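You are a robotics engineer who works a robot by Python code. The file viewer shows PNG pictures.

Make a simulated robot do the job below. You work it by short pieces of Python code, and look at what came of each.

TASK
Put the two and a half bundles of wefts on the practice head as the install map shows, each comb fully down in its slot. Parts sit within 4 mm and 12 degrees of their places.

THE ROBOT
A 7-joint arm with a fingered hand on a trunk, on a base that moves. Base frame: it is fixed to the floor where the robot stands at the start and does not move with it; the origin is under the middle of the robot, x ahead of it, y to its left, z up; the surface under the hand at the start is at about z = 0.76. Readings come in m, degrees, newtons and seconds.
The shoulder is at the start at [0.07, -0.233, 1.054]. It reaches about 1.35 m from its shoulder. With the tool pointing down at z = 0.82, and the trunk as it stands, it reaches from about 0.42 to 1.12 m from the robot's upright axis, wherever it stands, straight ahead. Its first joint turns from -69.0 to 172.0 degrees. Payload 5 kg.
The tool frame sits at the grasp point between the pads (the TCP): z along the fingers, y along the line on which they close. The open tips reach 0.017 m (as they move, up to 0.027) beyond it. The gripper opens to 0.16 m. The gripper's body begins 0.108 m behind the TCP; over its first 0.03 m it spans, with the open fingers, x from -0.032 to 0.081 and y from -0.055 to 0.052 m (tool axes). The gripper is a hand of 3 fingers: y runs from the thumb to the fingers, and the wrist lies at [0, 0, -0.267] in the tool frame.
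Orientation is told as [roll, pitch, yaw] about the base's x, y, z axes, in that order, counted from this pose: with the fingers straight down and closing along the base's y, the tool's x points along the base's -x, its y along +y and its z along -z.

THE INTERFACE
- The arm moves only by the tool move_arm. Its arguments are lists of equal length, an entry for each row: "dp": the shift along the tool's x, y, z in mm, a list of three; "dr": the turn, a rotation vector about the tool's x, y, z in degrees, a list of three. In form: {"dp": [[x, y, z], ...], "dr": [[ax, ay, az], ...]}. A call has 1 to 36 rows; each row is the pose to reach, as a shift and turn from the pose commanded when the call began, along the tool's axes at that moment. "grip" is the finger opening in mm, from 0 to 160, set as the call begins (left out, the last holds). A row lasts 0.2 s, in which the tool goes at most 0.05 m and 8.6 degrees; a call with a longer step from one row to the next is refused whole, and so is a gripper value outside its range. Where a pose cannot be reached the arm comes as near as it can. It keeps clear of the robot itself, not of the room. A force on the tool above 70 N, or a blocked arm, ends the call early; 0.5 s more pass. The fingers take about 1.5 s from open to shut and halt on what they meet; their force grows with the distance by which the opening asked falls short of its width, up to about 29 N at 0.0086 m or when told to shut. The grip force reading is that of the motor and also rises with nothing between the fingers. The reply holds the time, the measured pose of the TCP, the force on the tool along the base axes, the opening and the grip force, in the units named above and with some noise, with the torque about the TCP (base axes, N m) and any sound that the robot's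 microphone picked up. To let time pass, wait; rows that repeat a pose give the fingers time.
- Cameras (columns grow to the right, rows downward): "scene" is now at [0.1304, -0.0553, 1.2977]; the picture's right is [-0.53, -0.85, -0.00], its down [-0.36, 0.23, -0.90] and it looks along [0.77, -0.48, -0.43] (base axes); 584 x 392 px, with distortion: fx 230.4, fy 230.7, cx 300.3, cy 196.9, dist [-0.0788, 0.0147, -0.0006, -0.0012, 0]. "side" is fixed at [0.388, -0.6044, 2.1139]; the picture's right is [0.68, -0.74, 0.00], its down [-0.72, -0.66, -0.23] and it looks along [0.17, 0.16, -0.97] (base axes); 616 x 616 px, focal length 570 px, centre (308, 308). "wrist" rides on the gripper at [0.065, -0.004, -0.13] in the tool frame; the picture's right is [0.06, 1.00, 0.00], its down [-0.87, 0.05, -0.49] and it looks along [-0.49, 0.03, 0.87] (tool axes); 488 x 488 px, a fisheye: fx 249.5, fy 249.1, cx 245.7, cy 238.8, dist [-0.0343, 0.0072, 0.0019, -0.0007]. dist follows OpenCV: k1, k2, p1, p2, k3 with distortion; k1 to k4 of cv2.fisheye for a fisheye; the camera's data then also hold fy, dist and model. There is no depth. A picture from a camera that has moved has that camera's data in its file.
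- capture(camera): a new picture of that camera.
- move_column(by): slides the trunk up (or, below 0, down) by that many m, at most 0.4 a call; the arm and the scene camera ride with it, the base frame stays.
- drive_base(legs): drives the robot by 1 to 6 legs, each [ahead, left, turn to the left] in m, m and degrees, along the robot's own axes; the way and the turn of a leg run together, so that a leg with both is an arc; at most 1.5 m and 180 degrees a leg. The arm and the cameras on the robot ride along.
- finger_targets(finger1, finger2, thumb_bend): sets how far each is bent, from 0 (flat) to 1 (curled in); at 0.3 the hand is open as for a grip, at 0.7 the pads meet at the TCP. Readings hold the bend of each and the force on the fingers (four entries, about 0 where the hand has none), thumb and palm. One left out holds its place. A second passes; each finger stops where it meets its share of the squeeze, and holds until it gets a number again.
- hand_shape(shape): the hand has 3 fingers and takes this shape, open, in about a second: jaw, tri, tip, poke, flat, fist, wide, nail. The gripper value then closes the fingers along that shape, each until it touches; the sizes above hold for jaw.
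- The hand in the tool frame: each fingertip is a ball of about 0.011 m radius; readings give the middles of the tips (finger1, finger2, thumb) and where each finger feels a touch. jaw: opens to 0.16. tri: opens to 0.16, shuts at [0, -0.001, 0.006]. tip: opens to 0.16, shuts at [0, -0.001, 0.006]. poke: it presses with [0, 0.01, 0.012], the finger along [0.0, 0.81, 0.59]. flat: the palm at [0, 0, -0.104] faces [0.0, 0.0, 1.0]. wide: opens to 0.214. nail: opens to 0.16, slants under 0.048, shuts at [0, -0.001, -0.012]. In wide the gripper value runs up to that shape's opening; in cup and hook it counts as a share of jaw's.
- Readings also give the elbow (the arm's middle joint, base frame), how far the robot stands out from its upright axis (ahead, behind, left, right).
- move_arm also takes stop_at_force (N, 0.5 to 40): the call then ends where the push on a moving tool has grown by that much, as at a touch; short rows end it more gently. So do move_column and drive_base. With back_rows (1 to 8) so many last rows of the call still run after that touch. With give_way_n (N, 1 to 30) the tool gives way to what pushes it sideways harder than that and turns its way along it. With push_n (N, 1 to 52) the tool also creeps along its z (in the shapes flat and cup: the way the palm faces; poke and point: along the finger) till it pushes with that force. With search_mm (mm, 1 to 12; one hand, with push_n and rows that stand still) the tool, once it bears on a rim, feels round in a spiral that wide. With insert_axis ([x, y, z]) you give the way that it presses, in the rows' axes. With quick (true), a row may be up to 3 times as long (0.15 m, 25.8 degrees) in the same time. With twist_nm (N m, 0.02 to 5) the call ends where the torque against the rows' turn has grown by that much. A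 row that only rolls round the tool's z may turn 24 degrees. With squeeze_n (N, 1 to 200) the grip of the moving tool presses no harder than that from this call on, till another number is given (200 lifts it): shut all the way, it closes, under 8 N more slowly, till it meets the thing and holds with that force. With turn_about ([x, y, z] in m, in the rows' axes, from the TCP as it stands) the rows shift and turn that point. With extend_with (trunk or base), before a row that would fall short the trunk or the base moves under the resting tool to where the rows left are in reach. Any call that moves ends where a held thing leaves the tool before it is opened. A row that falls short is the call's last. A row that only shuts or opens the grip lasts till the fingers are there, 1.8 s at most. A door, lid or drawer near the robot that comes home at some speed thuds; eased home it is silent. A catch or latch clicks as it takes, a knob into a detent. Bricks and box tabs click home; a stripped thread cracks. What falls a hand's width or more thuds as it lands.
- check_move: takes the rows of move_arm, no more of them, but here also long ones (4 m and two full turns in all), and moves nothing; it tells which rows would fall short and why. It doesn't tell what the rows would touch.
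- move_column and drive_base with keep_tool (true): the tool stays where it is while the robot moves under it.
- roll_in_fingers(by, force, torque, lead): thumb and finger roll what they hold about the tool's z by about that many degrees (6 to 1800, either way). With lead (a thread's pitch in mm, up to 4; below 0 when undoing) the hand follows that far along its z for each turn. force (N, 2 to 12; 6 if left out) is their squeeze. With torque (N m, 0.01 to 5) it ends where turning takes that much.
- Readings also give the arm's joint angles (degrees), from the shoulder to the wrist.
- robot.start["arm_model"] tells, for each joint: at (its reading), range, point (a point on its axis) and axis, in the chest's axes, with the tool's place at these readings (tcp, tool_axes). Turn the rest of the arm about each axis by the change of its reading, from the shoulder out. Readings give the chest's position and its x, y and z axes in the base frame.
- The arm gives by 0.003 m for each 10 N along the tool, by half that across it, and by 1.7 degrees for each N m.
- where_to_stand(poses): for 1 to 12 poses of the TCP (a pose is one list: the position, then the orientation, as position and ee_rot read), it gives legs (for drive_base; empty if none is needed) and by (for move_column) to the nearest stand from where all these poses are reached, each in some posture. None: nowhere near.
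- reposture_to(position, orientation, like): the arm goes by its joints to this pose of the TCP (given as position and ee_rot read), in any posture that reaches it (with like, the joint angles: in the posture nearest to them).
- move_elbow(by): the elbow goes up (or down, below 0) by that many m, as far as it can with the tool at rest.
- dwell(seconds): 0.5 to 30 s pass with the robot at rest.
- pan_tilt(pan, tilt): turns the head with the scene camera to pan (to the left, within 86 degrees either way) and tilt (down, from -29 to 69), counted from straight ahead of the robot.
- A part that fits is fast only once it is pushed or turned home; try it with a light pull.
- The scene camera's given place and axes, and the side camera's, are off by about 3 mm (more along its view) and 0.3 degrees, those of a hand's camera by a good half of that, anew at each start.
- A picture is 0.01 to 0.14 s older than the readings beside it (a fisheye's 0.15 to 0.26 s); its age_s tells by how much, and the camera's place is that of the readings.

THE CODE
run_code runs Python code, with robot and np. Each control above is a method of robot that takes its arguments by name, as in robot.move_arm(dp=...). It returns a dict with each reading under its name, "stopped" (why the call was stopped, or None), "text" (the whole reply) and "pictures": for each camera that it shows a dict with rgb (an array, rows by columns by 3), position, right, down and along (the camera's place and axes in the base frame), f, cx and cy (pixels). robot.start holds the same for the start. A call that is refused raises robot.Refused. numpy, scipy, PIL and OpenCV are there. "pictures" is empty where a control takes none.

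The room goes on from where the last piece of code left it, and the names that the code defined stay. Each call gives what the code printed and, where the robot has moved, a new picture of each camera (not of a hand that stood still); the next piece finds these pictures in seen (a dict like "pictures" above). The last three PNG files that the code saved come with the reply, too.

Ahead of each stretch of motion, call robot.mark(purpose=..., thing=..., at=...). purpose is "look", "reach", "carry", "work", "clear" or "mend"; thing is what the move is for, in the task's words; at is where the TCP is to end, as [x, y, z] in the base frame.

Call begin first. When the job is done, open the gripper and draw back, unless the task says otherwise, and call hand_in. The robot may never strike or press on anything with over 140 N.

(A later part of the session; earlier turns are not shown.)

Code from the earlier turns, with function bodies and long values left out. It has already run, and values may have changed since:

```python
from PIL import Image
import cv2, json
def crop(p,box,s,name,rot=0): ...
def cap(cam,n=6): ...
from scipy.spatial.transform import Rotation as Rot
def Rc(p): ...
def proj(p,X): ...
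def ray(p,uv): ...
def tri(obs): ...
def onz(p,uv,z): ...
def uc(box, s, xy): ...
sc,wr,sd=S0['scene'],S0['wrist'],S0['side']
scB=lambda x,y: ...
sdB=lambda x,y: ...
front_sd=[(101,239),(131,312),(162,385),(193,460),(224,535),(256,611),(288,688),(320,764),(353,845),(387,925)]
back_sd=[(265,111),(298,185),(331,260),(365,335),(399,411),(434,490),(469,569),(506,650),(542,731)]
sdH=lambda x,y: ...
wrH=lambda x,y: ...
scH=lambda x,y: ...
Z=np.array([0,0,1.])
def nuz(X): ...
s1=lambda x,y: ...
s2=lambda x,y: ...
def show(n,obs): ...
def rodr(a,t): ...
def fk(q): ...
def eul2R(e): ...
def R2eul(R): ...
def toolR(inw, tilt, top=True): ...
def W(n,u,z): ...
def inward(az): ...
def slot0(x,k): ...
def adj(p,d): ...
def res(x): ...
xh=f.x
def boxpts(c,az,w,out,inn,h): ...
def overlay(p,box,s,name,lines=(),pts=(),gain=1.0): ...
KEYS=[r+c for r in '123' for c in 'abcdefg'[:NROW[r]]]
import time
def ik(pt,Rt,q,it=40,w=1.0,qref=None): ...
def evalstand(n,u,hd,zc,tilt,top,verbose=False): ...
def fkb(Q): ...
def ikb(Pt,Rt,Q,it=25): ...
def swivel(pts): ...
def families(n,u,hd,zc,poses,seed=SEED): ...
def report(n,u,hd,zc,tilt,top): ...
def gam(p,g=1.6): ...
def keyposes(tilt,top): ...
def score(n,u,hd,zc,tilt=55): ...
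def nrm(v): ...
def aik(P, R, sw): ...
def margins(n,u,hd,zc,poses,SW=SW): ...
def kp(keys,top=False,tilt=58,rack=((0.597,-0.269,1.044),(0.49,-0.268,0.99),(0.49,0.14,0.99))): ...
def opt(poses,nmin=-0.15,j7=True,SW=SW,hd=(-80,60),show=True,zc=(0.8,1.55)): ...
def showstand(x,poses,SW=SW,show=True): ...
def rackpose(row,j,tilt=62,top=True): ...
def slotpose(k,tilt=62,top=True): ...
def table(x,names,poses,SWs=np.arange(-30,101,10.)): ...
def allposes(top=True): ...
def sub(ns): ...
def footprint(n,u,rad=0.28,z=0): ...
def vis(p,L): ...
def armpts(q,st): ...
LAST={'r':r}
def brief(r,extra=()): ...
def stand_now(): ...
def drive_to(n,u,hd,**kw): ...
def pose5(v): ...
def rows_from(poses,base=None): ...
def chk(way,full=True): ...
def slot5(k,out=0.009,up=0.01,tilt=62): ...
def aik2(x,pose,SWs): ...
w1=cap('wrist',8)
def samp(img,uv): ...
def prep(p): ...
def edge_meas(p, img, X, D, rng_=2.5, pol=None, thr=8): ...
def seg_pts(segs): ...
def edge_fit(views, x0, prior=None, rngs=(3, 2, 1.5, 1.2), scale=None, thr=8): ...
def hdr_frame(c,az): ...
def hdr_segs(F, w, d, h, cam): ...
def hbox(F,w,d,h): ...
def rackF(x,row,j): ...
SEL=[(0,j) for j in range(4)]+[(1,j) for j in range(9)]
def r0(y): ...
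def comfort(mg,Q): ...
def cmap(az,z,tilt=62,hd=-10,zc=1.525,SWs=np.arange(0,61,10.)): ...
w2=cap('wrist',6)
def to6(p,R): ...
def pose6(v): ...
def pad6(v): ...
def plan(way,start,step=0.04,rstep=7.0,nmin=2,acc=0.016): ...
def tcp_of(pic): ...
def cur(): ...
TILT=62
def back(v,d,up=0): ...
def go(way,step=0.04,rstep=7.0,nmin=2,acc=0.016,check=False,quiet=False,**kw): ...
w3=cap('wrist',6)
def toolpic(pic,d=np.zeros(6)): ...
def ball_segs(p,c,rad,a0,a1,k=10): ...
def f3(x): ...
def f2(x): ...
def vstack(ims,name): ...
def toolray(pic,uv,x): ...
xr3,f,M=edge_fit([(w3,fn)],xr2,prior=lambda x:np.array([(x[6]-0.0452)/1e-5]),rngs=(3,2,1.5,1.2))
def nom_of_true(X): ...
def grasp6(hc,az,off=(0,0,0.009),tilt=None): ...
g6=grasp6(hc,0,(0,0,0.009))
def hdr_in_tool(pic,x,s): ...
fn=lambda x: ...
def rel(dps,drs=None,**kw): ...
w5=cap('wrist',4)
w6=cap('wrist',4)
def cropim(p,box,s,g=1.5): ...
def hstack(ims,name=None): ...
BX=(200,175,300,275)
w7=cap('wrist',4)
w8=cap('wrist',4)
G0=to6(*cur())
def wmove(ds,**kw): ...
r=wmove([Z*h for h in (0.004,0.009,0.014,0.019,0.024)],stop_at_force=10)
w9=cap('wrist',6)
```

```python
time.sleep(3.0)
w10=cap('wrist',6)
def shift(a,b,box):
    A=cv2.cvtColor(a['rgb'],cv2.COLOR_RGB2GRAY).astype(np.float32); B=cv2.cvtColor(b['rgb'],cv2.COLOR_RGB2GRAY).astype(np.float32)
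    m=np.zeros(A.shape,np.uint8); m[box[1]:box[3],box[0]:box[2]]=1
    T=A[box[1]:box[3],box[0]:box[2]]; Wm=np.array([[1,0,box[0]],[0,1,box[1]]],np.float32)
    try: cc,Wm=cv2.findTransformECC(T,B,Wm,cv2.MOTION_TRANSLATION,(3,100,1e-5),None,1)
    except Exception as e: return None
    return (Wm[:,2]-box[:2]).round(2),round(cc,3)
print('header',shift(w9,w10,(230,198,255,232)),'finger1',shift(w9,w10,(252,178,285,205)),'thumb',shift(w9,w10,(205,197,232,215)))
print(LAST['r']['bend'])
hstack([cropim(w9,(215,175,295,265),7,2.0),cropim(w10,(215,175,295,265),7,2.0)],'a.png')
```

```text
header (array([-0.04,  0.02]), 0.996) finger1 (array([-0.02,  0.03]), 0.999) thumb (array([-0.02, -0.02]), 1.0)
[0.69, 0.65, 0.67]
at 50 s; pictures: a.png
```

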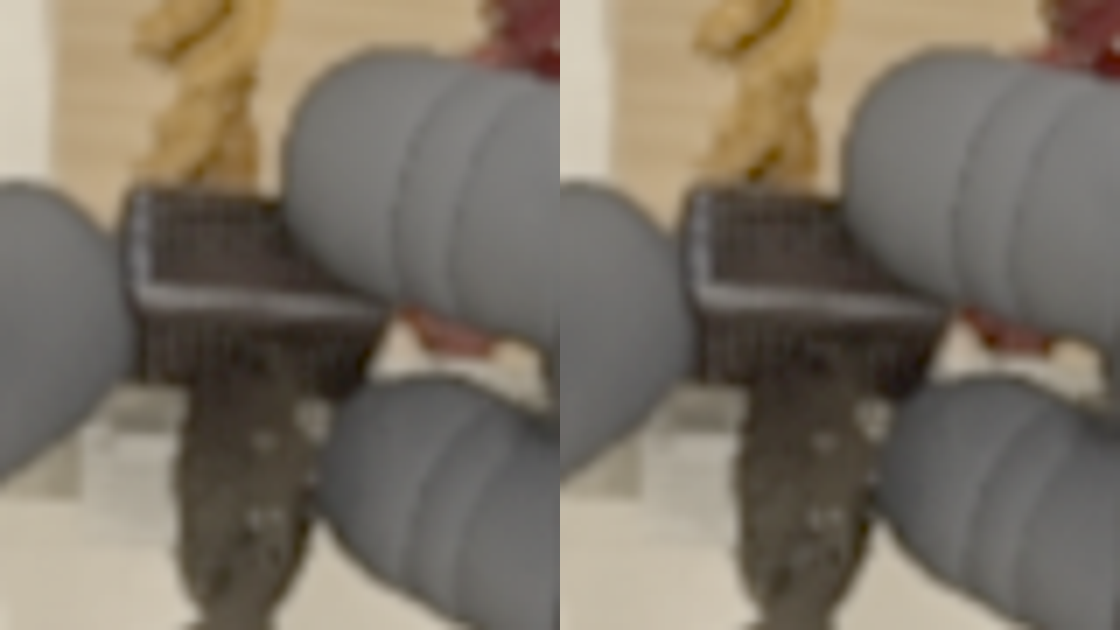

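```python
def fing(r): print('   ',{k:r.get(k) for k in ['finger forces','fingertips']})
s=slot5('1b')
robot.mark(purpose="carry",thing="first black weft",at=[float(v) for v in W(*s[:3])])
r=go([[0.445,-0.24,1.035,0,62],[0.435,-0.1,1.045,0,62],[0.44,0.22,1.05,-12,62],[0.49,0.42,1.05,-38,62],[0.61,0.48,1.04,-55,62]],check=True,step=0.04); fing(r)
if r['stopped'] is None and r['finger_force']>5:
    r=drive_to(-0.28,-0.31,-10.1); fing(r)
w11=cap('wrist',6)
hstack([cropim(w10,(215,175,295,265),5,2.0),cropim(w11,(215,175,295,265),5,2.0)],'a.png')
```

```text
t 56.5 nuz [0.6118 0.4791 1.0412] F [0.0, 0.5, 0.7] w 0.0134 ff 9.8 q [6.6, 54.8, -1.6, 76.3, 8.8, -60.4, 155.9] stop None
   rows 25 err [ 1.4  0.2  1.5 -0.2  0.2 -0.2]
    {'finger forces': [5.0, 6.6, 0.0, 0.0, 8.7, 0.1], 'fingertips': [[0.0146, 0.0146, 0.0047], [-0.0153, 0.0195, 0.0068], [0.0002, -0.0187, 0.0044]]}
t 58.1 nuz [0.6691 0.5454 1.0454] F [0.6, -0.3, -0.3] w 0.0134 ff 10.2 q [6.4, 54.9, -1.6, 76.7, 9.2, -60.5, 156.0] stop None
stand [ -0.283  -0.312 -10.3     1.525]
    {'finger forces': [4.9, 6.4, 0.1, 0.0, 8.6, 0.0], 'fingertips': [[0.0146, 0.0146, 0.0047], [-0.0153, 0.0195, 0.0068], [0.0002, -0.0187, 0.0044]]}
at 59 s; pictures: scene, wrist, side, a.png
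```

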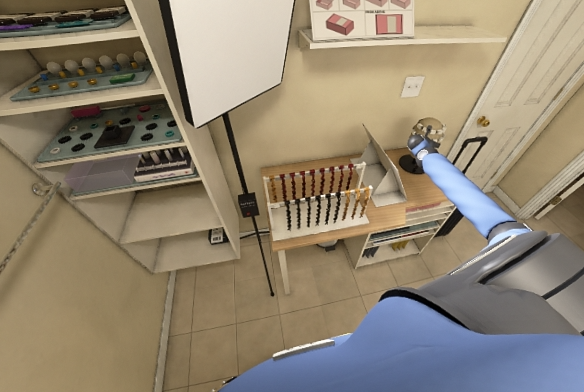

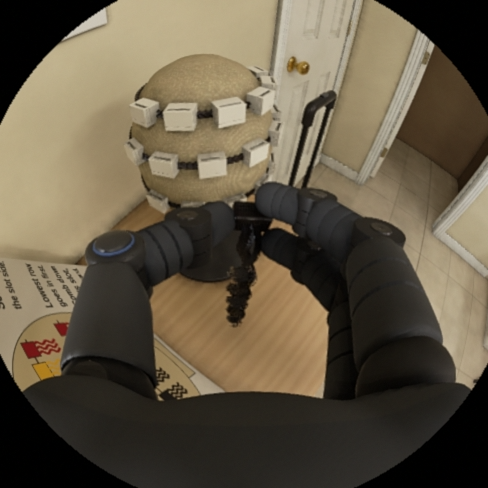

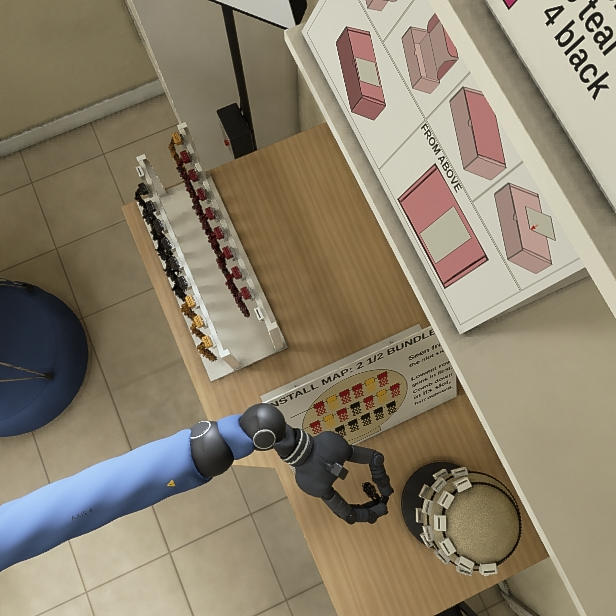

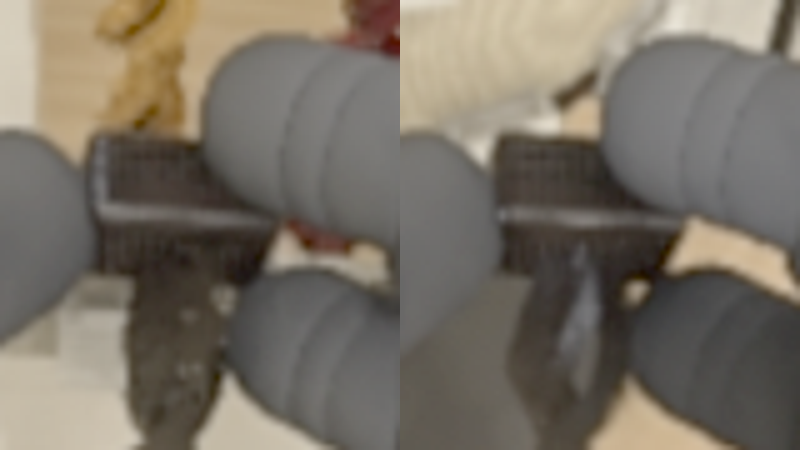

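```python
# head model: 0 n,1 u,2 az0,3-5 z,6-8 R,9-11 daz, 12 w,13 out,14 h,15 slit len,16 slit wid
def blockF(x,k):
    c,az=slot0(x,k); return hdr_frame(c,az),az
MASK=np.zeros((488,488),np.uint8)
cv2.fillPoly(MASK,[np.array([(0,488),(0,380),(50,370),(62,255),(85,228),(135,222),(165,202),(215,196),(252,197),(254,183),(275,177),(335,185),(410,218),(440,280),(462,370),(488,380),(488,488),(318,488),(318,305),(262,265),(262,335),(220,335),(222,245),(165,285),(162,400),(162,488)])],1)
def block_segs(F,x,cam,row):
    w,o,h,sl,sw=x[12:17]; w2=w/2; ex=F(1,0,0)-F(0,0,0); eo=F(0,1,0)-F(0,0,0); d=cam-F(0,0,0); ta=d@ex; to=d@eo
    S=[]; el=np.degrees(np.arctan2(d[2],np.hypot(ta,to)))
    if el>22:
        S+=[(F(-sl*.4,-sw/2,0),F(sl*.4,-sw/2,0),3,-1),(F(sl*.4,sw/2,0),F(-sl*.4,sw/2,0),3,-1)]
        if el>35: S+=[(F(sl/2,-sw*.1,0),F(sl/2,sw*.1,0),1,-1),(F(-sl/2,sw*.1,0),F(-sl/2,-sw*.1,0),1,-1)]
    if to>0.35*np.hypot(ta,to):
        S+=[(F(w2*.8,o,-h),F(-w2*.8,o,-h),4,0)]
        for s in (-1,1):
            if s*ta<w2: S+=[(F(s*w2,o,-h*.2),F(s*w2,o,-h*.85),3,0),(F(s*w2,-o*.5,0),F(s*w2,o*.7,0),2,0)]
            else: S+=[(F(s*w2,o*.7,-h),F(s*w2,-o*.3,-h),1,0)]
    return S
def head_vis(pic,x,keys=None):
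    out=[]
    for k in keys or KEYS:
        F,az=blockF(x,k); d=pic['position']-F(0,0,0); c=-(nrm(d*[1,1,0])@inward(az))
        if c>(0.45 if k[0]!='3' else 0.1): out.append(k)
    return out
def masked(pic,segs,mask):
    X,D,PL=seg_pts(segs); uv=proj(pic,X).round().astype(int).clip(0,487); return mask[uv[:,1],uv[:,0]]==0
def mk_head_fn(pic,x0,keys,mask=MASK,camidx=None):
    cam=pic['position']
    def allsegs(x): 
        S=sum([block_segs(blockF(x,k)[0],x,cam,k[0]) for k in keys],[]); return S
    # freeze the choice of segments at x0
    loc=[]
    for k in keys:
        F0=blockF(x0,k)[0]
        for i,(sg,X) in enumerate([(sg,seg_pts([sg])[0]) for sg in block_segs(F0,x0,cam,k[0])]):
            uv=proj(pic,X).round().astype(int).clip(0,487)
            if (mask[uv[:,1],uv[:,0]]==0).all(): loc.append((k,i))
    def fn(x):
        S=[]; cache={}
        for k,i in loc:
            if k not in cache:
                F,_=blockF(x,k); F0,_=blockF(x0,k)
                d=cam-F0(0,0,0); lc=[d@(F0(*e)-F0(0,0,0)) for e in np.eye(3)]
                cache[k]=block_segs(F,x,F(*lc),k[0])
            S.append(cache[k][i])
        return (pic if camidx is None else adj(pic,x[camidx:camidx+6])),S
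    return fn
def blines(x,keys):
    L=[]
    for k in keys:
        F,az=blockF(x,k); w,o,h,sl,sw=x[12:17]
        q=[F(-w/2,o,0),F(w/2,o,0),F(w/2,o,-h),F(-w/2,o,-h)]; L+=[(q[i],q[(i+1)%4]) for i in range(4)]+[(F(s*w/2,o,0),F(s*w/2,-o,0)) for s in (-1,1)]
        q=[F(-sl/2,-sw/2,0),F(sl/2,-sw/2,0),F(sl/2,sw/2,0),F(-sl/2,sw/2,0)]; L+=[(q[i],q[(i+1)%4],(0,255,255)) for i in range(4)]
    return L
xH=np.r_[xh[:12],0.024,0.005,0.017,0.017,0.003]
ks=head_vis(w11,xH); print(ks)
overlay(w11,(115,50,295,225),6,'a.png',blines(xH,ks))
```

```text
['1a', '1b', '1c', '2b', '2c', '2d', '3a', '3b', '3c', '3d']
at 59 s; pictures: a.png
```

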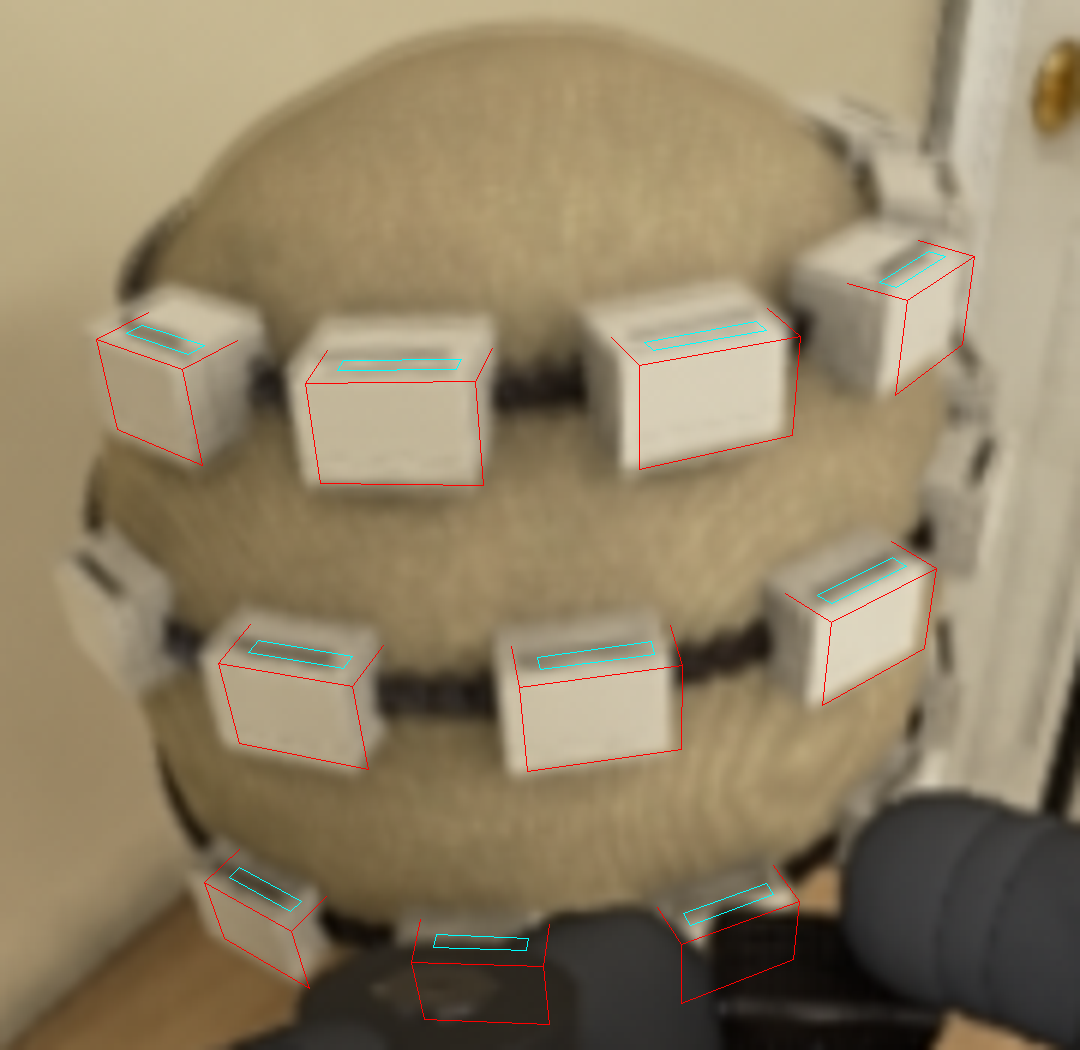

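```python
w11=cap('wrist',6)
def head_prior(x0,s=1.0):
    sig=np.array([.005,.005,1.5,.005,.005,.005,.002,.002,.002,.5,.5,.5,.002,.002,.003,.002,.001])*s
    return lambda x:(x[:17]-x0[:17])/sig
x1=xH.copy()
for it in range(2):
    x1,f,M=edge_fit([(w11,mk_head_fn(w11,x1,ks))],x1,prior=head_prior(xH),rngs=(3,2) if it==0 else (1.5,1.2))
print(xH,x1,np.std(f.fun),M[0][2].mean(),len(M[0][2]),sep='\n')
overlay(w11,(115,85,295,225),6,'a.png',blines(x1,ks))
```

```text
[  0.8129   0.6597 -10.0901   0.9553   1.0201   1.065    0.0887   0.0891   0.0768  29.7927  29.7052  31.849    0.024    0.005    0.017    0.017    0.003 ]
[ 0.8145  0.6579 -9.8613  0.9595  1.0212  1.0665  0.0897  0.0892  0.0768 29.9459 30.0541 31.9742  0.0251  0.0041  0.0188  0.0191  0.0031]
0.47814462708807887
0.9552238805970149
134
at 59 s; pictures: a.png
```

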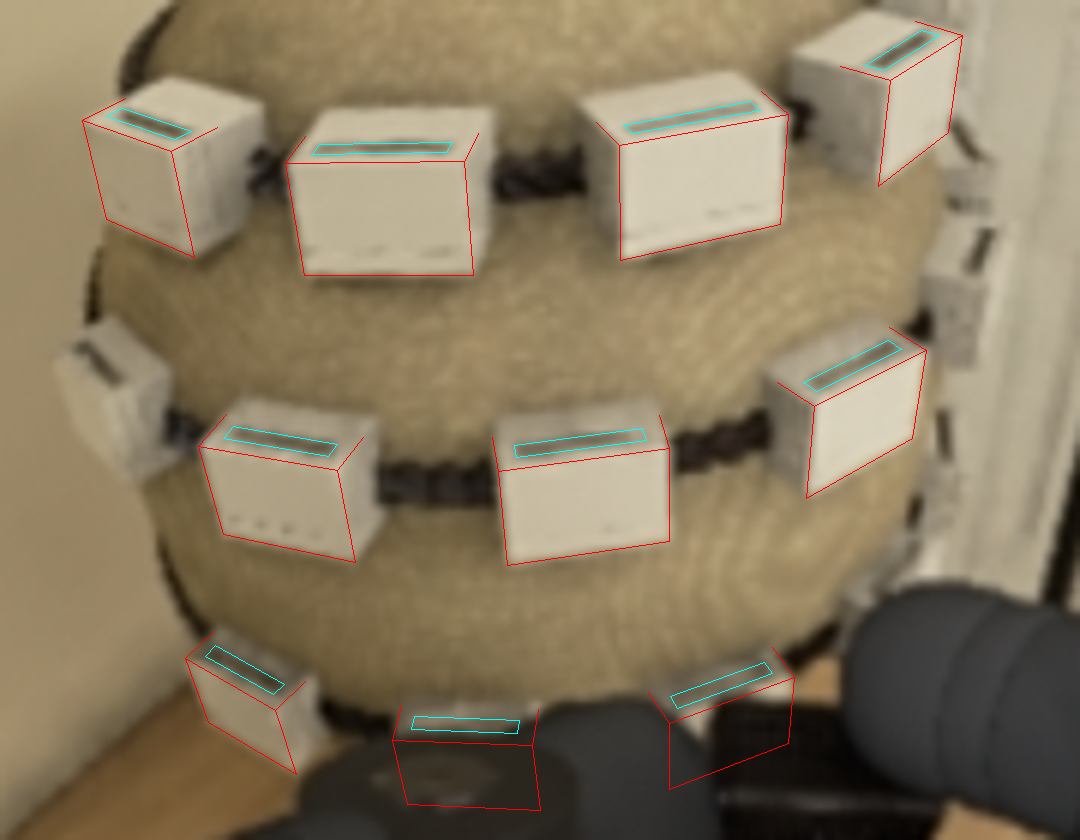

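```python
pa=adj(sd,xh[12:18]); Pf=np.array([onz(pa,sdB(*q),0.990) for q in front_sd]); print('side pitch',np.polyfit(np.arange(10),nuz(Pf)[:,1],1),np.polyfit(np.arange(10),nuz(Pf)[:,0],1))
Pb=np.array([onz(pa,sdB(*q),1.045) for q in back_sd]); print(np.polyfit(np.arange(9),nuz(Pb)[:,1],1),np.polyfit(np.arange(9),nuz(Pb)[:,0],1),'empty',nuz(onz(pa,sdB(594,813),1.031)))
PITCH=0.0454
def rack_vis(pic,x,sel,mask=MASK):
    loc=[]
    for s in sel:
        for i,sg in enumerate(hdr_segs(rackF(x,*s),*x[7:10],pic['position'])):
            uv=proj(pic,seg_pts([sg])[0]); ui=uv.round().astype(int).clip(0,487)
            if (mask is None or (mask[ui[:,1],ui[:,0]]==0).all()) and (np.hypot(*(uv-[245,239]).T)<270).all() and uv.max()<484: loc.append((s,i))
    return loc
def rack_segs(x,loc,cam):
    c={}; S=[]
    for s,i in loc:
        if s not in c: c[s]=hdr_segs(rackF(x,*s),*x[7:10],cam)
        S.append(c[s][i])
    return S
def rblockF(x,s,o0,h0):
    F=rackF(x,*s); return lambda a,o,h:F(a,o-o0,h-h0)
BACK=[(1,j) for j in range(9)]
vs=[(w1,SEL,None),(w2,[(0,0),(0,1),(0,2)]+BACK,None),(w3,[(0,0)]+BACK,None),(w5,[(0,0)]+BACK,None),(w8,BACK,None),(w10,BACK,None)]
def mkv(i,pic,sel,mask):
    loc=rack_vis(pic,xr3,sel,mask)
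    def fn(x):
        p=adj(pic,x[13+6*i:19+6*i]); S=rack_segs(x,loc,pic['position'])
        if pic is w10:
            F=rblockF(x,(0,0),x[11],x[12]); w,o,h,sl,sw=x1[12:17]
            S+=[(F(-sl*.45,-sw/2,0),F(-sl*.3,-sw/2,0),2,-1),(F(-sl*.3,sw/2,0),F(-sl*.45,sw/2,0),2,-1),(F(-w*.3,o,-h),F(-w*.48,o,-h),3,0),(F(-sl/2,sw*.1,0),F(-sl/2,-sw*.1,0),1,-1)]
        return p,S
    return (pic,fn)
x0=np.r_[xr3,0.006,0.0135,np.zeros(36)]; x0[6]=PITCH
pri=lambda x:np.r_[(x[6]-PITCH)/1e-5,(x[11]-0.006)/0.003,(x[12]-x[9]-0.0003)/0.0004,(x[13:].reshape(-1,6)/[.8,.8,.8,.1,.1,.1]).ravel()]
views=[mkv(i,*v) for i,v in enumerate(vs)]
xb,f,M=edge_fit(views,x0,prior=pri,rngs=(3,2,1.2),thr=5); print(xb[:13],np.std(f.fun)); print(xb[13:].reshape(-1,6).round(2))
p=adj(w10,xb[43:49]); F=rblockF(xb,(0,0),xb[11],xb[12])
def blk_lines(F,x=None):
    w,o,h,sl,sw=x1[12:17]
    q=[F(-w/2,o,0),F(w/2,o,0),F(w/2,o,-h),F(-w/2,o,-h)]; L=[(q[i],q[(i+1)%4]) for i in range(4)]
    q=[F(-sl/2,-sw/2,0),F(sl/2,-sw/2,0),F(sl/2,sw/2,0),F(-sl/2,sw/2,0)]; return L+[(q[i],q[(i+1)%4],(0,255,255)) for i in range(4)]
i1=overlay(p,(215,190,285,265),8,None,blk_lines(F),gain=1.3)
i2=overlay(adj(w8,xb[37:43]),(215,190,285,265),8,None,blk_lines(F)+[(a,b,(0,255,0)) for a,b in hbox(rackF(xb,0,0),*xb[7:10])],gain=1.8)
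hstack([i1,i2],'a.png')
```

```text
side pitch [ 0.0453 -0.2618] [-0.      0.4892]
[ 0.0455 -0.2628] [0.0002 0.5966] empty [0.6054 0.1452 1.031 ]
[ 0.4836 -0.2726  0.9896  0.5919 -0.2733  1.0439  0.0454  0.0222  0.0118  0.0133  0.0002  0.0059  0.0136] 0.8235497665929189
[[ 0.62 -1.18 -0.41  0.01  0.04  0.05]
 [-0.25 -0.1  -0.14  0.19  0.    0.01]
 [ 0.2   0.91  0.33 -0.07  0.02  0.05]
 [-0.75  0.14 -0.29 -0.02 -0.   -0.13]
 [-0.11 -0.12  0.63 -0.16  0.02 -0.01]
 [ 0.22  0.14 -0.02  0.01 -0.01 -0.03]]
at 59 s; pictures: a.png
```

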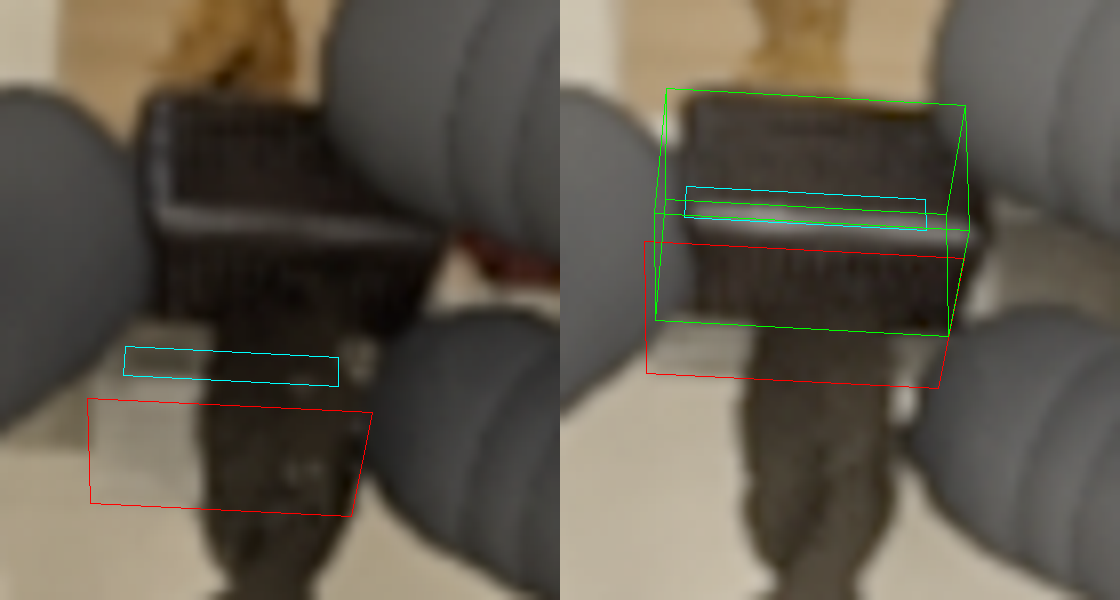

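```python
xb8=xb.copy()
p8,R8=tcp_of(adj(w8,xb[37:43])); p10,R10=tcp_of(adj(w10,xb[43:49]))
slotR=rblockF(xb,(0,0),xb[11],xb[12])(0.0017,0,0)
S8=R8.T@(slotR-p8); print('slot in tool, seated',S8*1e3,to6(p8,R8),to6(p10,R10), 'hdr centre in tool',R8.T@(rackF(xb,0,0)(0.0017,0,-0.0066)-p8)*1e3)
STOOL=S8+np.array([0,0.0003,0])
def seat6(x,k,stool,out=0,up=0,tilt=None):
    c,az=slot0(x,k); tilt=tilt or TILT; R=toolR(inward(az),tilt)
    return np.r_[nuz(c-R@stool-out*inward(az)+Z*up),az,tilt,0]
s6=seat6(x1,'1b',STOOL,0.04,0.022); print(s6)
r=go([s6],check=True); fing(r)
def settle_cap(n=6):
    time.sleep(0.6); robot.capture(camera='wrist'); return cap('wrist',n)
w12=settle_cap()
def loc_head(pic,x,keys=None,mask=MASK,rngs=(4,2.5,1.5,1.2),sig=(2,.3)):
    keys=keys or head_vis(pic,x); d=np.zeros(6)
    fn0=mk_head_fn(pic,x,keys,mask); S=fn0(x)[1]
    d,f,M=edge_fit([(pic,lambda d:(adj(pic,d),S))],d,prior=lambda d:np.r_[d[:3]/sig[0],d[3:]/sig[1]],rngs=rngs)
    return d,np.std(f.fun),M[0][2].sum(),len(M[0][2])
ks2=head_vis(w12,x1); d,sdv,a,b=loc_head(w12,x1,ks2); print(ks2,d,sdv,a,b)
overlay(adj(w12,d),(130,50,370,260),5,'a.png',blines(x1,ks2))
```

```text
slot in tool, seated [ 0.6682  1.9669 13.998 ] [ 0.4769 -0.2729  0.9819 -0.2708 62.1995 -0.1535] [ 0.4765 -0.2729  1.0054 -0.0758 62.1685  0.0652] hdr centre in tool [4.0821 2.0041 5.4906]
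[  0.7342   0.5403   0.9875 -54.7801  62.       0.    ]
t 61.2 nuz [0.7342 0.5412 0.9887] F [-0.6, -0.1, -1.2] w 0.0134 ff 10.0 q [18.7, 47.7, -6.7, 62.1, 15.9, -52.4, 145.3] stop None
   rows 6 err [ 0.5  0.5  2.3 -0.2  0.  -0.3]
    {'finger forces': [5.0, 6.2, 0.1, 0.1, 8.6, 0.0], 'fingertips': [[0.0146, 0.0146, 0.0047], [-0.0153, 0.0195, 0.0068], [0.0002, -0.0187, 0.0044]]}
['1a', '1b', '1c', '2b', '2c', '3a', '3b', '3c', '3d'] [ 1.1257 -1.0103 -0.9678  0.3316  0.1837 -0.1184] 0.5058964556644817 79 80
at 63 s; pictures: scene, wrist, side, a.png
```

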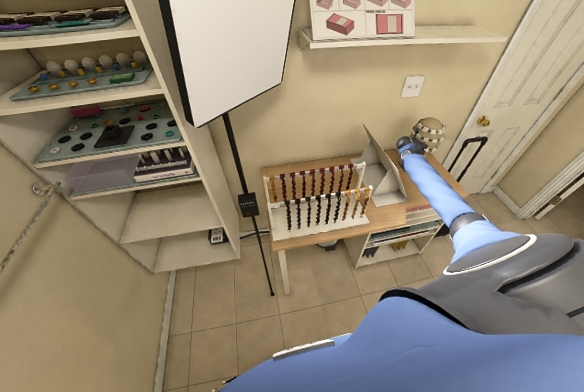

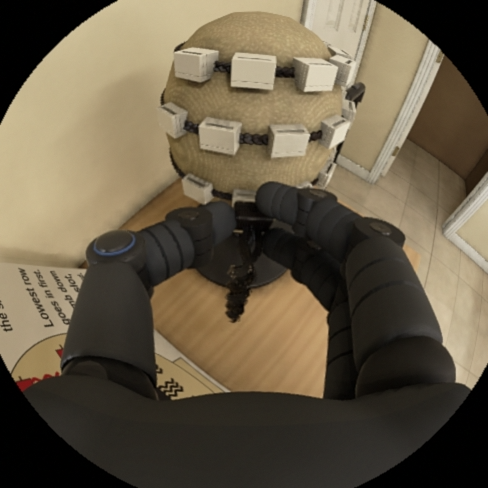

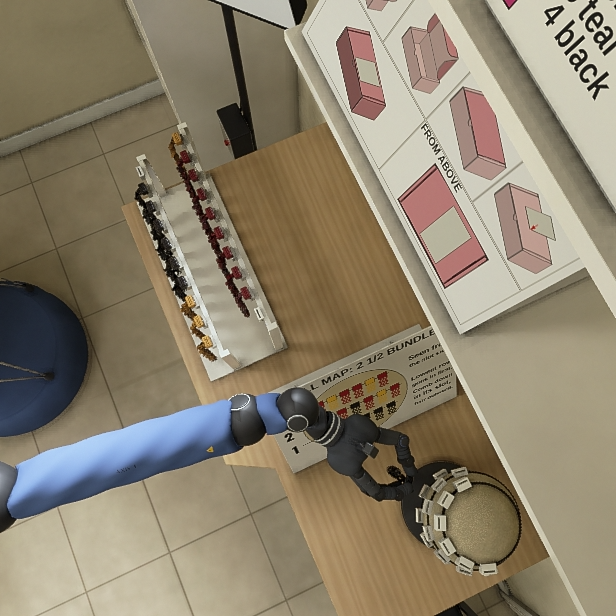

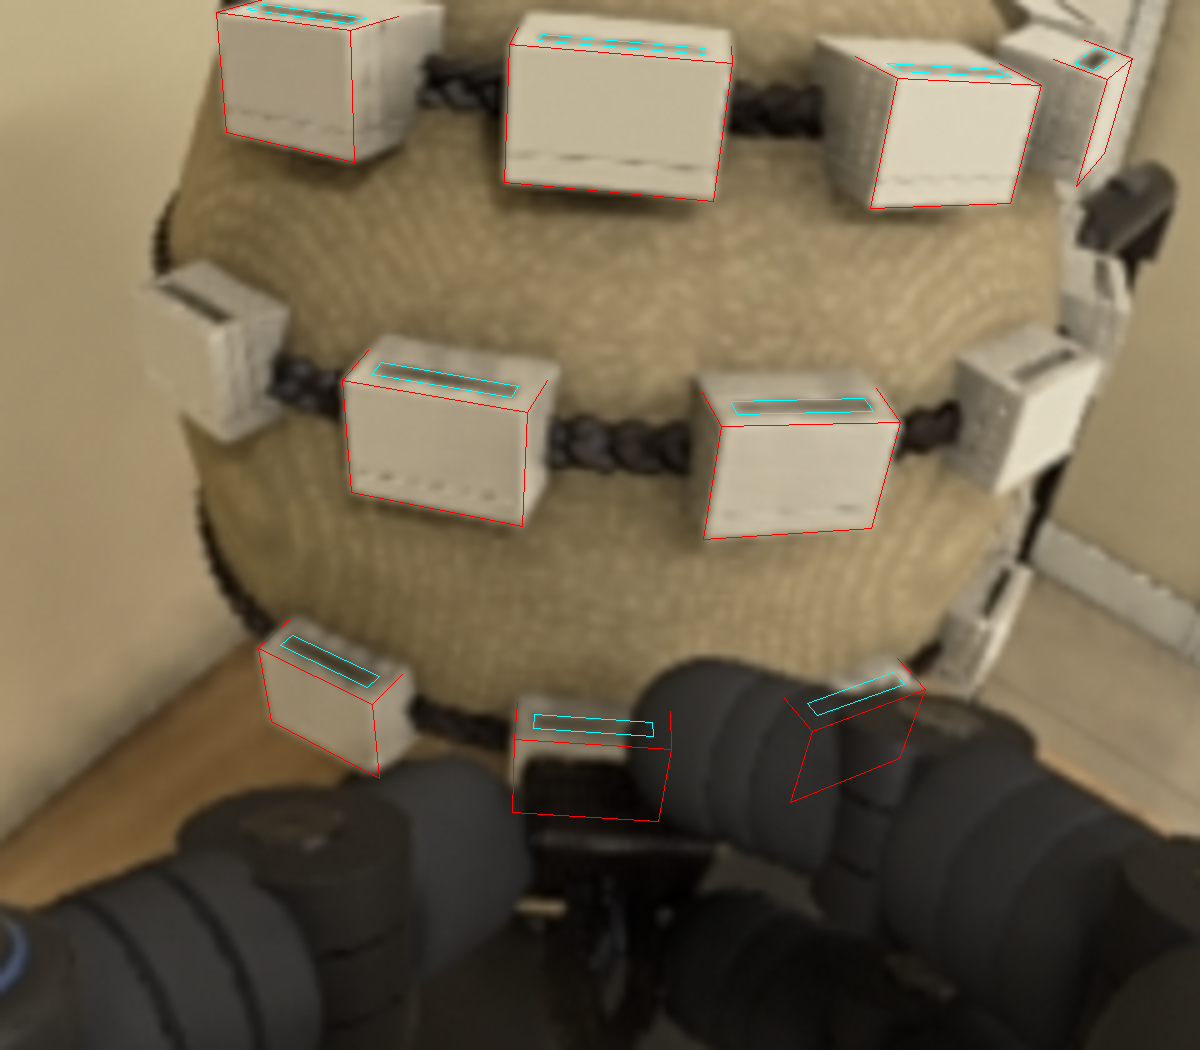

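```python
def refit_head(pics,x,keysl,masks=None):
    n=len(pics); x0=np.r_[x[:17],np.zeros(6*n)]
    for i,pc in enumerate(pics): x0[17+6*i:23+6*i]=loc_head(pc,x,keysl[i],masks[i] if masks else MASK)[0]
    views=[(pc,mk_head_fn(pc,x0,keysl[i],masks[i] if masks else MASK,camidx=17+6*i)) for i,pc in enumerate(pics)]
    hp=head_prior(x,0.5)
    y,f,M=edge_fit(views,x0,prior=lambda y:np.r_[hp(y),(y[17:].reshape(-1,6)/[1,1,1,.2,.2,.2]).ravel()],rngs=(1.5,1.2))
    return y[:17],y[17:].reshape(-1,6),np.std(f.fun)
x2,ds,sdv=refit_head([w11,w12],x1,[ks,ks2]); print(x1,x2,ds,sdv,sep='\n')
pa=adj(w12,ds[1]); C=W(x2[0],x2[1],0)
for q in [(180,225),(192,480),(215,560),(1058,250),(1000,540)]:
    d=ray(pa,uc((130,50),5,q)); o=pa['position']; t=-((o-C)[:2]@d[:2])/(d[:2]@d[:2]); X=o+t*d; print(q,round(np.linalg.norm((X-C)[:2]),4),round(X[2],3))
def delta_go(pic_adj,pic,targets,**kw):
    # move so that the pose seen by the camera (pic_adj) becomes the targets
    base=tcp_of(pic_adj); P=plan(targets,to6(*base),kw.pop('step',0.04),7.0,kw.pop('nmin',2),kw.pop('acc',0.016))
    dp,dr=rows_from([pose6(v) for v in P],base)
    r=robot.move_arm(dp=dp,dr=dr,**kw); LAST['r']=r; brief(r); return r
def slot_err(pic_adj,x,k,stool):
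    # comb reference point relative to the slot: (right, outward, up) mm, and angles
    p,R=tcp_of(pic_adj); F,az=blockF(x,k); o=F(0,0,0); d=p+R@stool-o
    v=to6(p,R); return np.r_[[1e3*d@(F(*e)-o) for e in np.eye(3)],v[3]-az,v[4]-TILT,v[5]]
print(slot_err(pa,x2,'1b',STOOL))
r=delta_go(pa,w12,[seat6(x2,'1b',STOOL,0,0.021)],nmin=4,stop_at_force=3)
w13=settle_cap(); d13,sdv,a,b=loc_head(w13,x2); print(d13,sdv,a,b); print(slot_err(adj(w13,d13),x2,'1b',STOOL))
i1=overlay(adj(w13,d13),(150,90,350,280),4,None,blines(x2,head_vis(w13,x2)),gain=1.3); hstack([i1,cropim(w13,(215,190,285,265),8,1.6)],'a.png')
```

```text
[ 0.8145  0.6579 -9.8613  0.9595  1.0212  1.0665  0.0897  0.0892  0.0768 29.9459 30.0541 31.9742  0.0251  0.0041  0.0188  0.0191  0.0031]
[ 0.8141  0.6576 -9.7437  0.9599  1.0217  1.067   0.0895  0.0891  0.0769 29.9996 30.0654 31.9673  0.0251  0.0041  0.0188  0.0192  0.0029]
[[-0.351   0.3691  0.4165 -0.0255  0.0353  0.025 ]
 [ 0.3995 -0.4562 -0.7426  0.2182  0.1414 -0.0187]]
0.42979022111302745
(180, 225) 0.0809 1.019
(192, 480) 0.0859 0.963
(215, 560) 0.0843 0.941
(1058, 250) 0.0792 1.028
(1000, 540) 0.0862 0.966
[-0.5264 39.0893 22.7352 -0.2747 -0.2128 -0.3738]
t 65.5 nuz [0.7498 0.5621 0.9887] F [0.6, 0.8, -0.8] w 0.0122 ff 9.9 q [22.0, 47.6, -7.5, 57.0, 14.5, -49.2, 145.6] stop stopped in row 4: the force on the tool changed by as much as was asked; the commanded pose now lies on the row's line, as far along as the tool got
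[ 0.4941 -1.1456  0.0653  0.0285  0.0165 -0.0564] 0.49317877635920854 66 67
[-0.7578 12.5674 22.0265 -0.0962  0.1951  0.0864]
at 66 s; pictures: scene, wrist, side, a.png
```

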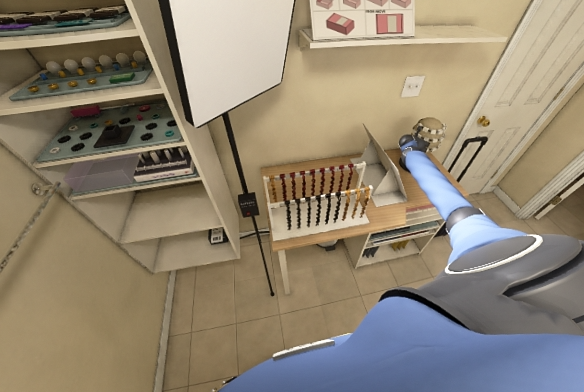

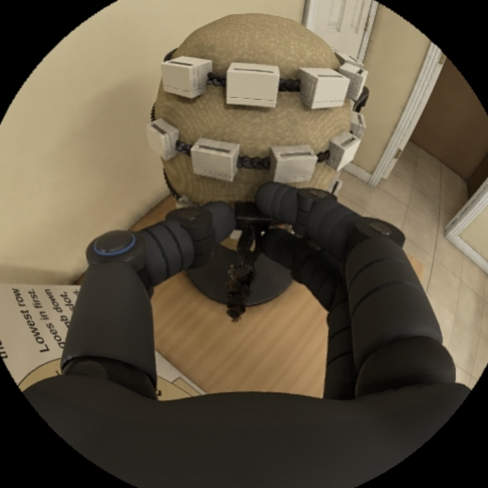

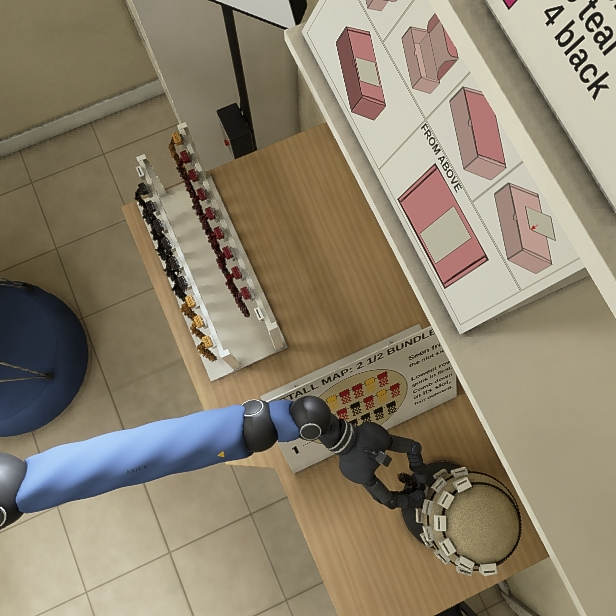

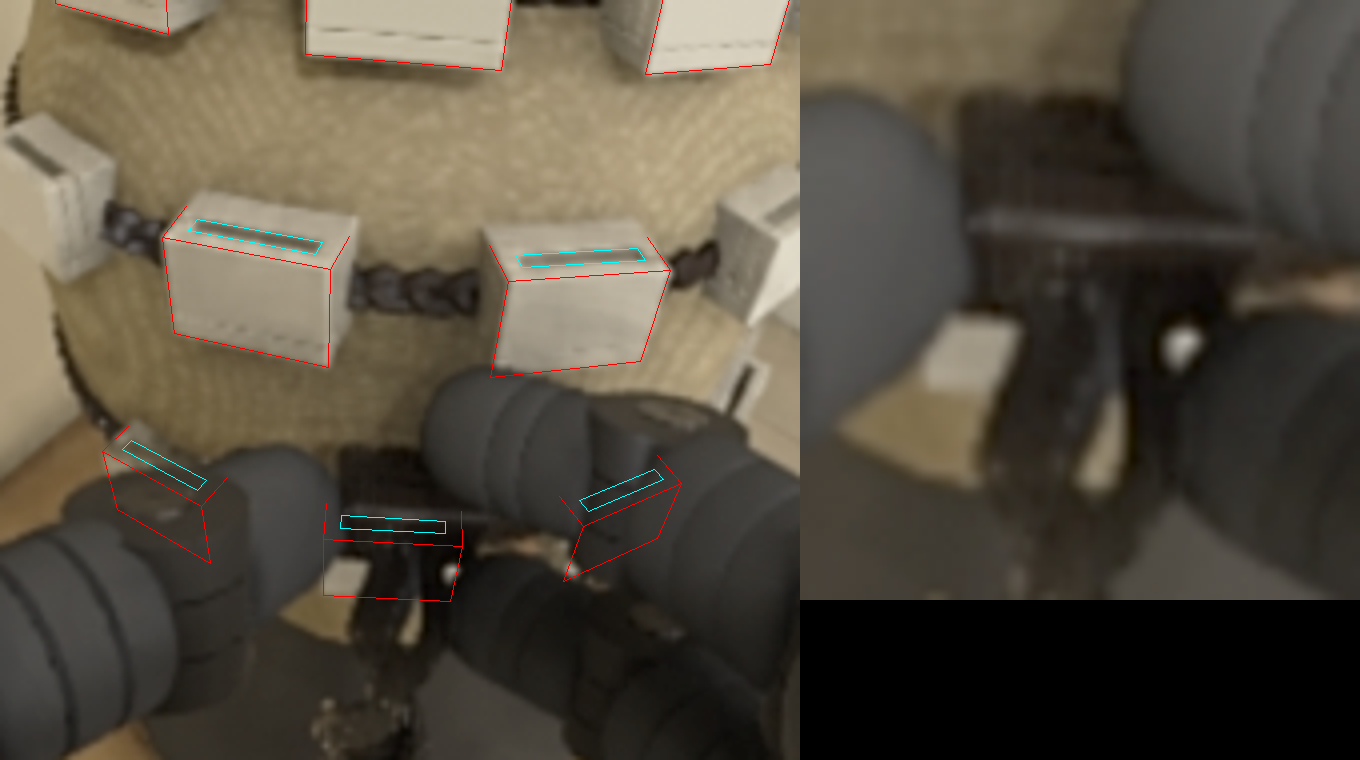

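```python
print({k:r.get(k) for k in ['finger forces','fingertips','touch','ft_torque']})
def ell_segs(pic,y,angs):
    C=W(x2[0],x2[1],y[0]); Sx=np.array([y[1],y[1],y[2]]); o=(pic['position']-C)/Sx; D=np.linalg.norm(o); v=o/D
    e1=nrm(np.cross(Z,v)); e2=np.cross(v,e1); S=[]
    for a in np.radians(angs):
        f=lambda a:C+Sx*(v/D+np.sqrt(1-1/D**2)*(e1*np.cos(a)+e2*np.sin(a))); S.append((f(a-.01),f(a+.01),1))
    return S
pv=[(adj(w11,ds[0]),np.r_[np.arange(65,135,6),np.arange(150,160,3),np.arange(178,200,3)]),(adj(w12,ds[1]),np.r_[np.arange(65,130,6),np.arange(166,196,3)]),(adj(w13,d13),np.r_[np.arange(65,130,6)])]
y,f,M=edge_fit([(p,lambda y,p=p,an=an:(p,ell_segs(p,y,an))) for p,an in pv],[0.99,0.081,0.112],rngs=(5,3,2,1.5),thr=3); print(y,np.std(f.fun)); ELL=y
ims=[overlay(p,bx,3,None,pts=[s[0] for s in ell_segs(p,y,np.arange(0,360,6))]) for (p,an),bx in zip(pv,[(115,40,295,230),(150,0,370,210)])]
ims.append(overlay(adj(sd,xh[12:18]),(410,460,530,590),4.5,None,pts=[s[0] for s in ell_segs(sd,y,np.arange(0,360,8))]))
hstack(ims,'a.png')
```

```text
{'finger forces': [6.1, 5.7, 0.0, 0.0, 8.5, 0.0], 'fingertips': [[0.0153, 0.015, 0.0049], [-0.015, 0.0201, 0.0079], [0.0002, -0.017, 0.0053]], 'touch': [[0.0105, 0.0146, 0.0124], [-0.0113, 0.0145, 0.0115], [-0.0012, -0.0083, 0.0065]], 'ft_torque': [0.07, -0.01, -0.04]}
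[1.0078 0.0824 0.085 ] 1.6704207669958824
at 66 s; pictures: a.png
```

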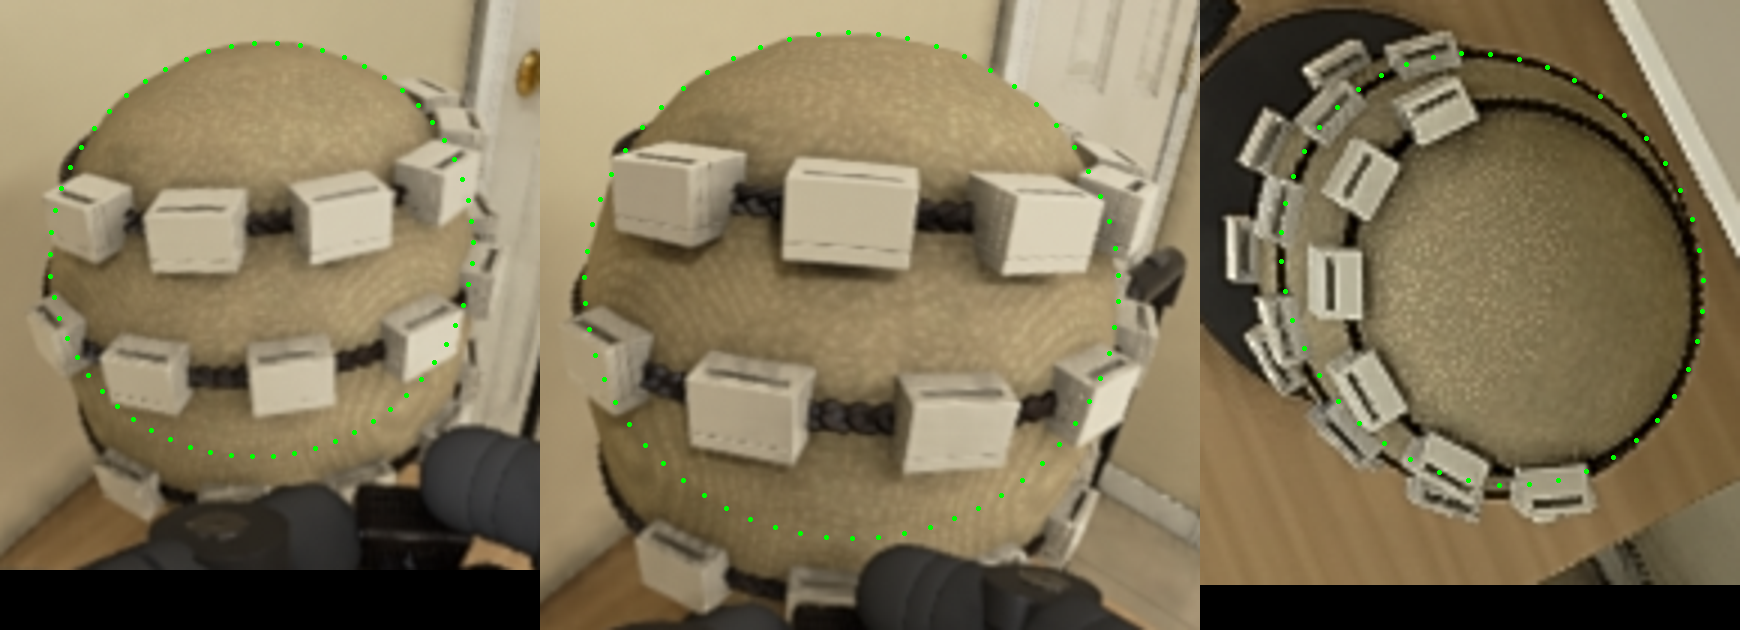

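```python
DT=np.array([0.004,0.0008,-0.0037]); LC=0.015
def finger_pts(tips):
    out=[]
    for t,d in zip(tips,[(0,0.018,-0.023),(0,0.018,-0.023),(0,-0.014,-0.025)]):
        t=np.array(t); d=np.array(d); e=np.array([0,np.sign(d[1])*0.014,-0.04])
        out.append([(t+d*s+DT,0.011+0.002*s) for s in np.linspace(0,1,6)]+[(t+d+e*s+DT,0.013) for s in (.33,.66,1)])
    return out
def boxdist(X,F,lo,hi):
    o=F(0,0,0); E=np.array([F(*e)-o for e in np.eye(3)]); q=(X-o)@E.T
    return np.linalg.norm(np.maximum(np.maximum(lo-q,q-hi),0),axis=-1)
def clear(v6,tips,x,placed=()):
    p,R=pose6(v6); res=[]
    for fp in finger_pts(tips):
        X=np.array([p+R@a for a,_ in fp]); rad=np.array([b for _,b in fp]); best=(1,'')
        C=W(x[0],x[1],0); d=np.hypot(np.linalg.norm((X-C)[:,:2],axis=1),np.maximum(X[:,2]-1.008,0))-0.0825-rad; best=min(best,(d.min(),'head'))
        for k in KEYS:
            F,_=blockF(x,k); best=min(best,((boxdist(X,F,np.array([-.0125,-.015,-.0188]),np.array([.0125,.0041,0]))-rad).min(),k))
            if k in placed: best=min(best,((boxdist(X,F,np.array([-.011,-.001,0]),np.array([.011,.013,.014]))-rad).min(),'h'+k))
        res.append('%5.1f %-4s'%(best[0]*1e3,best[1]))
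    return ' | '.join(res)
def tip6(x,k,stool,out,h,lean,side=0,tilt=None,roll=0,yaw=0):
    # pose with the comb's tip 'out' outward of and h above the slit, weft leaning outward by 'lean'
    tilt=tilt or TILT; c,az=slot0(x,k); R0_=toolR(inward(az),tilt); tipT=stool+R0_.T@(-Z*LC); F=hdr_frame(c,az)
    R=Rot.from_rotvec(np.radians(yaw)*Z).as_matrix()@Rot.from_rotvec(np.radians(roll)*inward(az)).as_matrix()@toolR(inward(az),tilt+lean)
    return to6(F(side,out,h)-R@tipT,R)
tips=np.array(LAST['r']['fingertips'])
print('now',clear(to6(*tcp_of(adj(w13,d13))),tips,x2))
for h,lean in [(.004,0),(.004,12),(.004,16),(.002,14),(0,12),(0,14),(-.002,12),(-.004,10),(-.004,8),(-.006,6),(-.008,4),(-.011,3),(-.015,3),(-.015,0)]:
    print(h,lean,clear(tip6(x2,'1b',STOOL,0,h,lean),tips,x2),'   row2:',clear(tip6(x2,'2b',STOOL,0,h,lean),tips,x2))
```

```text
now   0.4 2c   |  17.4 1b   |  11.7 2b  
0.004 0  -9.4 2c   |   6.7 1b   |   5.6 2b      row2:   0.5 3b   |   6.7 2b   |   7.2 3a  
0.004 12  -3.7 2c   |   5.6 1b   |  10.0 2b      row2:   8.0 3b   |   5.6 2b   |  11.9 3a  
0.004 16  -1.2 2c   |   5.3 1b   |  11.7 2b      row2:  10.5 3b   |   5.3 2b   |  13.5 3a  
0.002 14  -1.5 2c   |   4.4 1b   |  12.4 head    row2:   9.3 3b   |   4.4 2b   |  12.9 3a  
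0 12  -1.4 2c   |   3.5 1b   |  11.7 head    row2:   8.0 3b   |   3.5 2b   |  12.5 3a  
0 14  -0.3 2c   |   3.5 1b   |  12.4 head    row2:   9.3 3b   |   3.5 2b   |  13.3 3a  
-0.002 12   0.1 2c   |   2.8 1b   |  11.7 1b      row2:   8.0 3b   |   2.8 2b   |  11.7 2b  
-0.004 10   0.9 2c   |   2.2 1b   |  10.0 1b      row2:   6.8 3b   |   2.2 2b   |  10.0 2b  
-0.004 8   0.1 2c   |   2.2 1b   |  10.1 1b      row2:   5.5 3b   |   2.2 2b   |  10.1 2b  
-0.006 6   1.4 2c   |   1.7 1b   |   8.4 1b      row2:   4.3 3b   |   1.7 2b   |   8.4 2b  
-0.008 4   2.1 head |   1.3 1b   |   6.7 1b      row2:   3.0 3b   |   1.3 2b   |   6.7 2b  
-0.011 3   1.5 head |   1.2 1b   |   4.2 1b      row2:   2.4 3b   |   1.2 2b   |   4.2 2b  
-0.015 3   1.5 head |   1.2 1b   |   1.2 1b      row2:   3.0 3b   |   1.2 2b   |   1.2 2b  
-0.015 0  -0.5 head |   0.8 1b   |   0.9 1b      row2:   1.2 3b   |   0.8 2b   |   0.9 2b
at 66 s; pictures: none, as the robot has not moved
```

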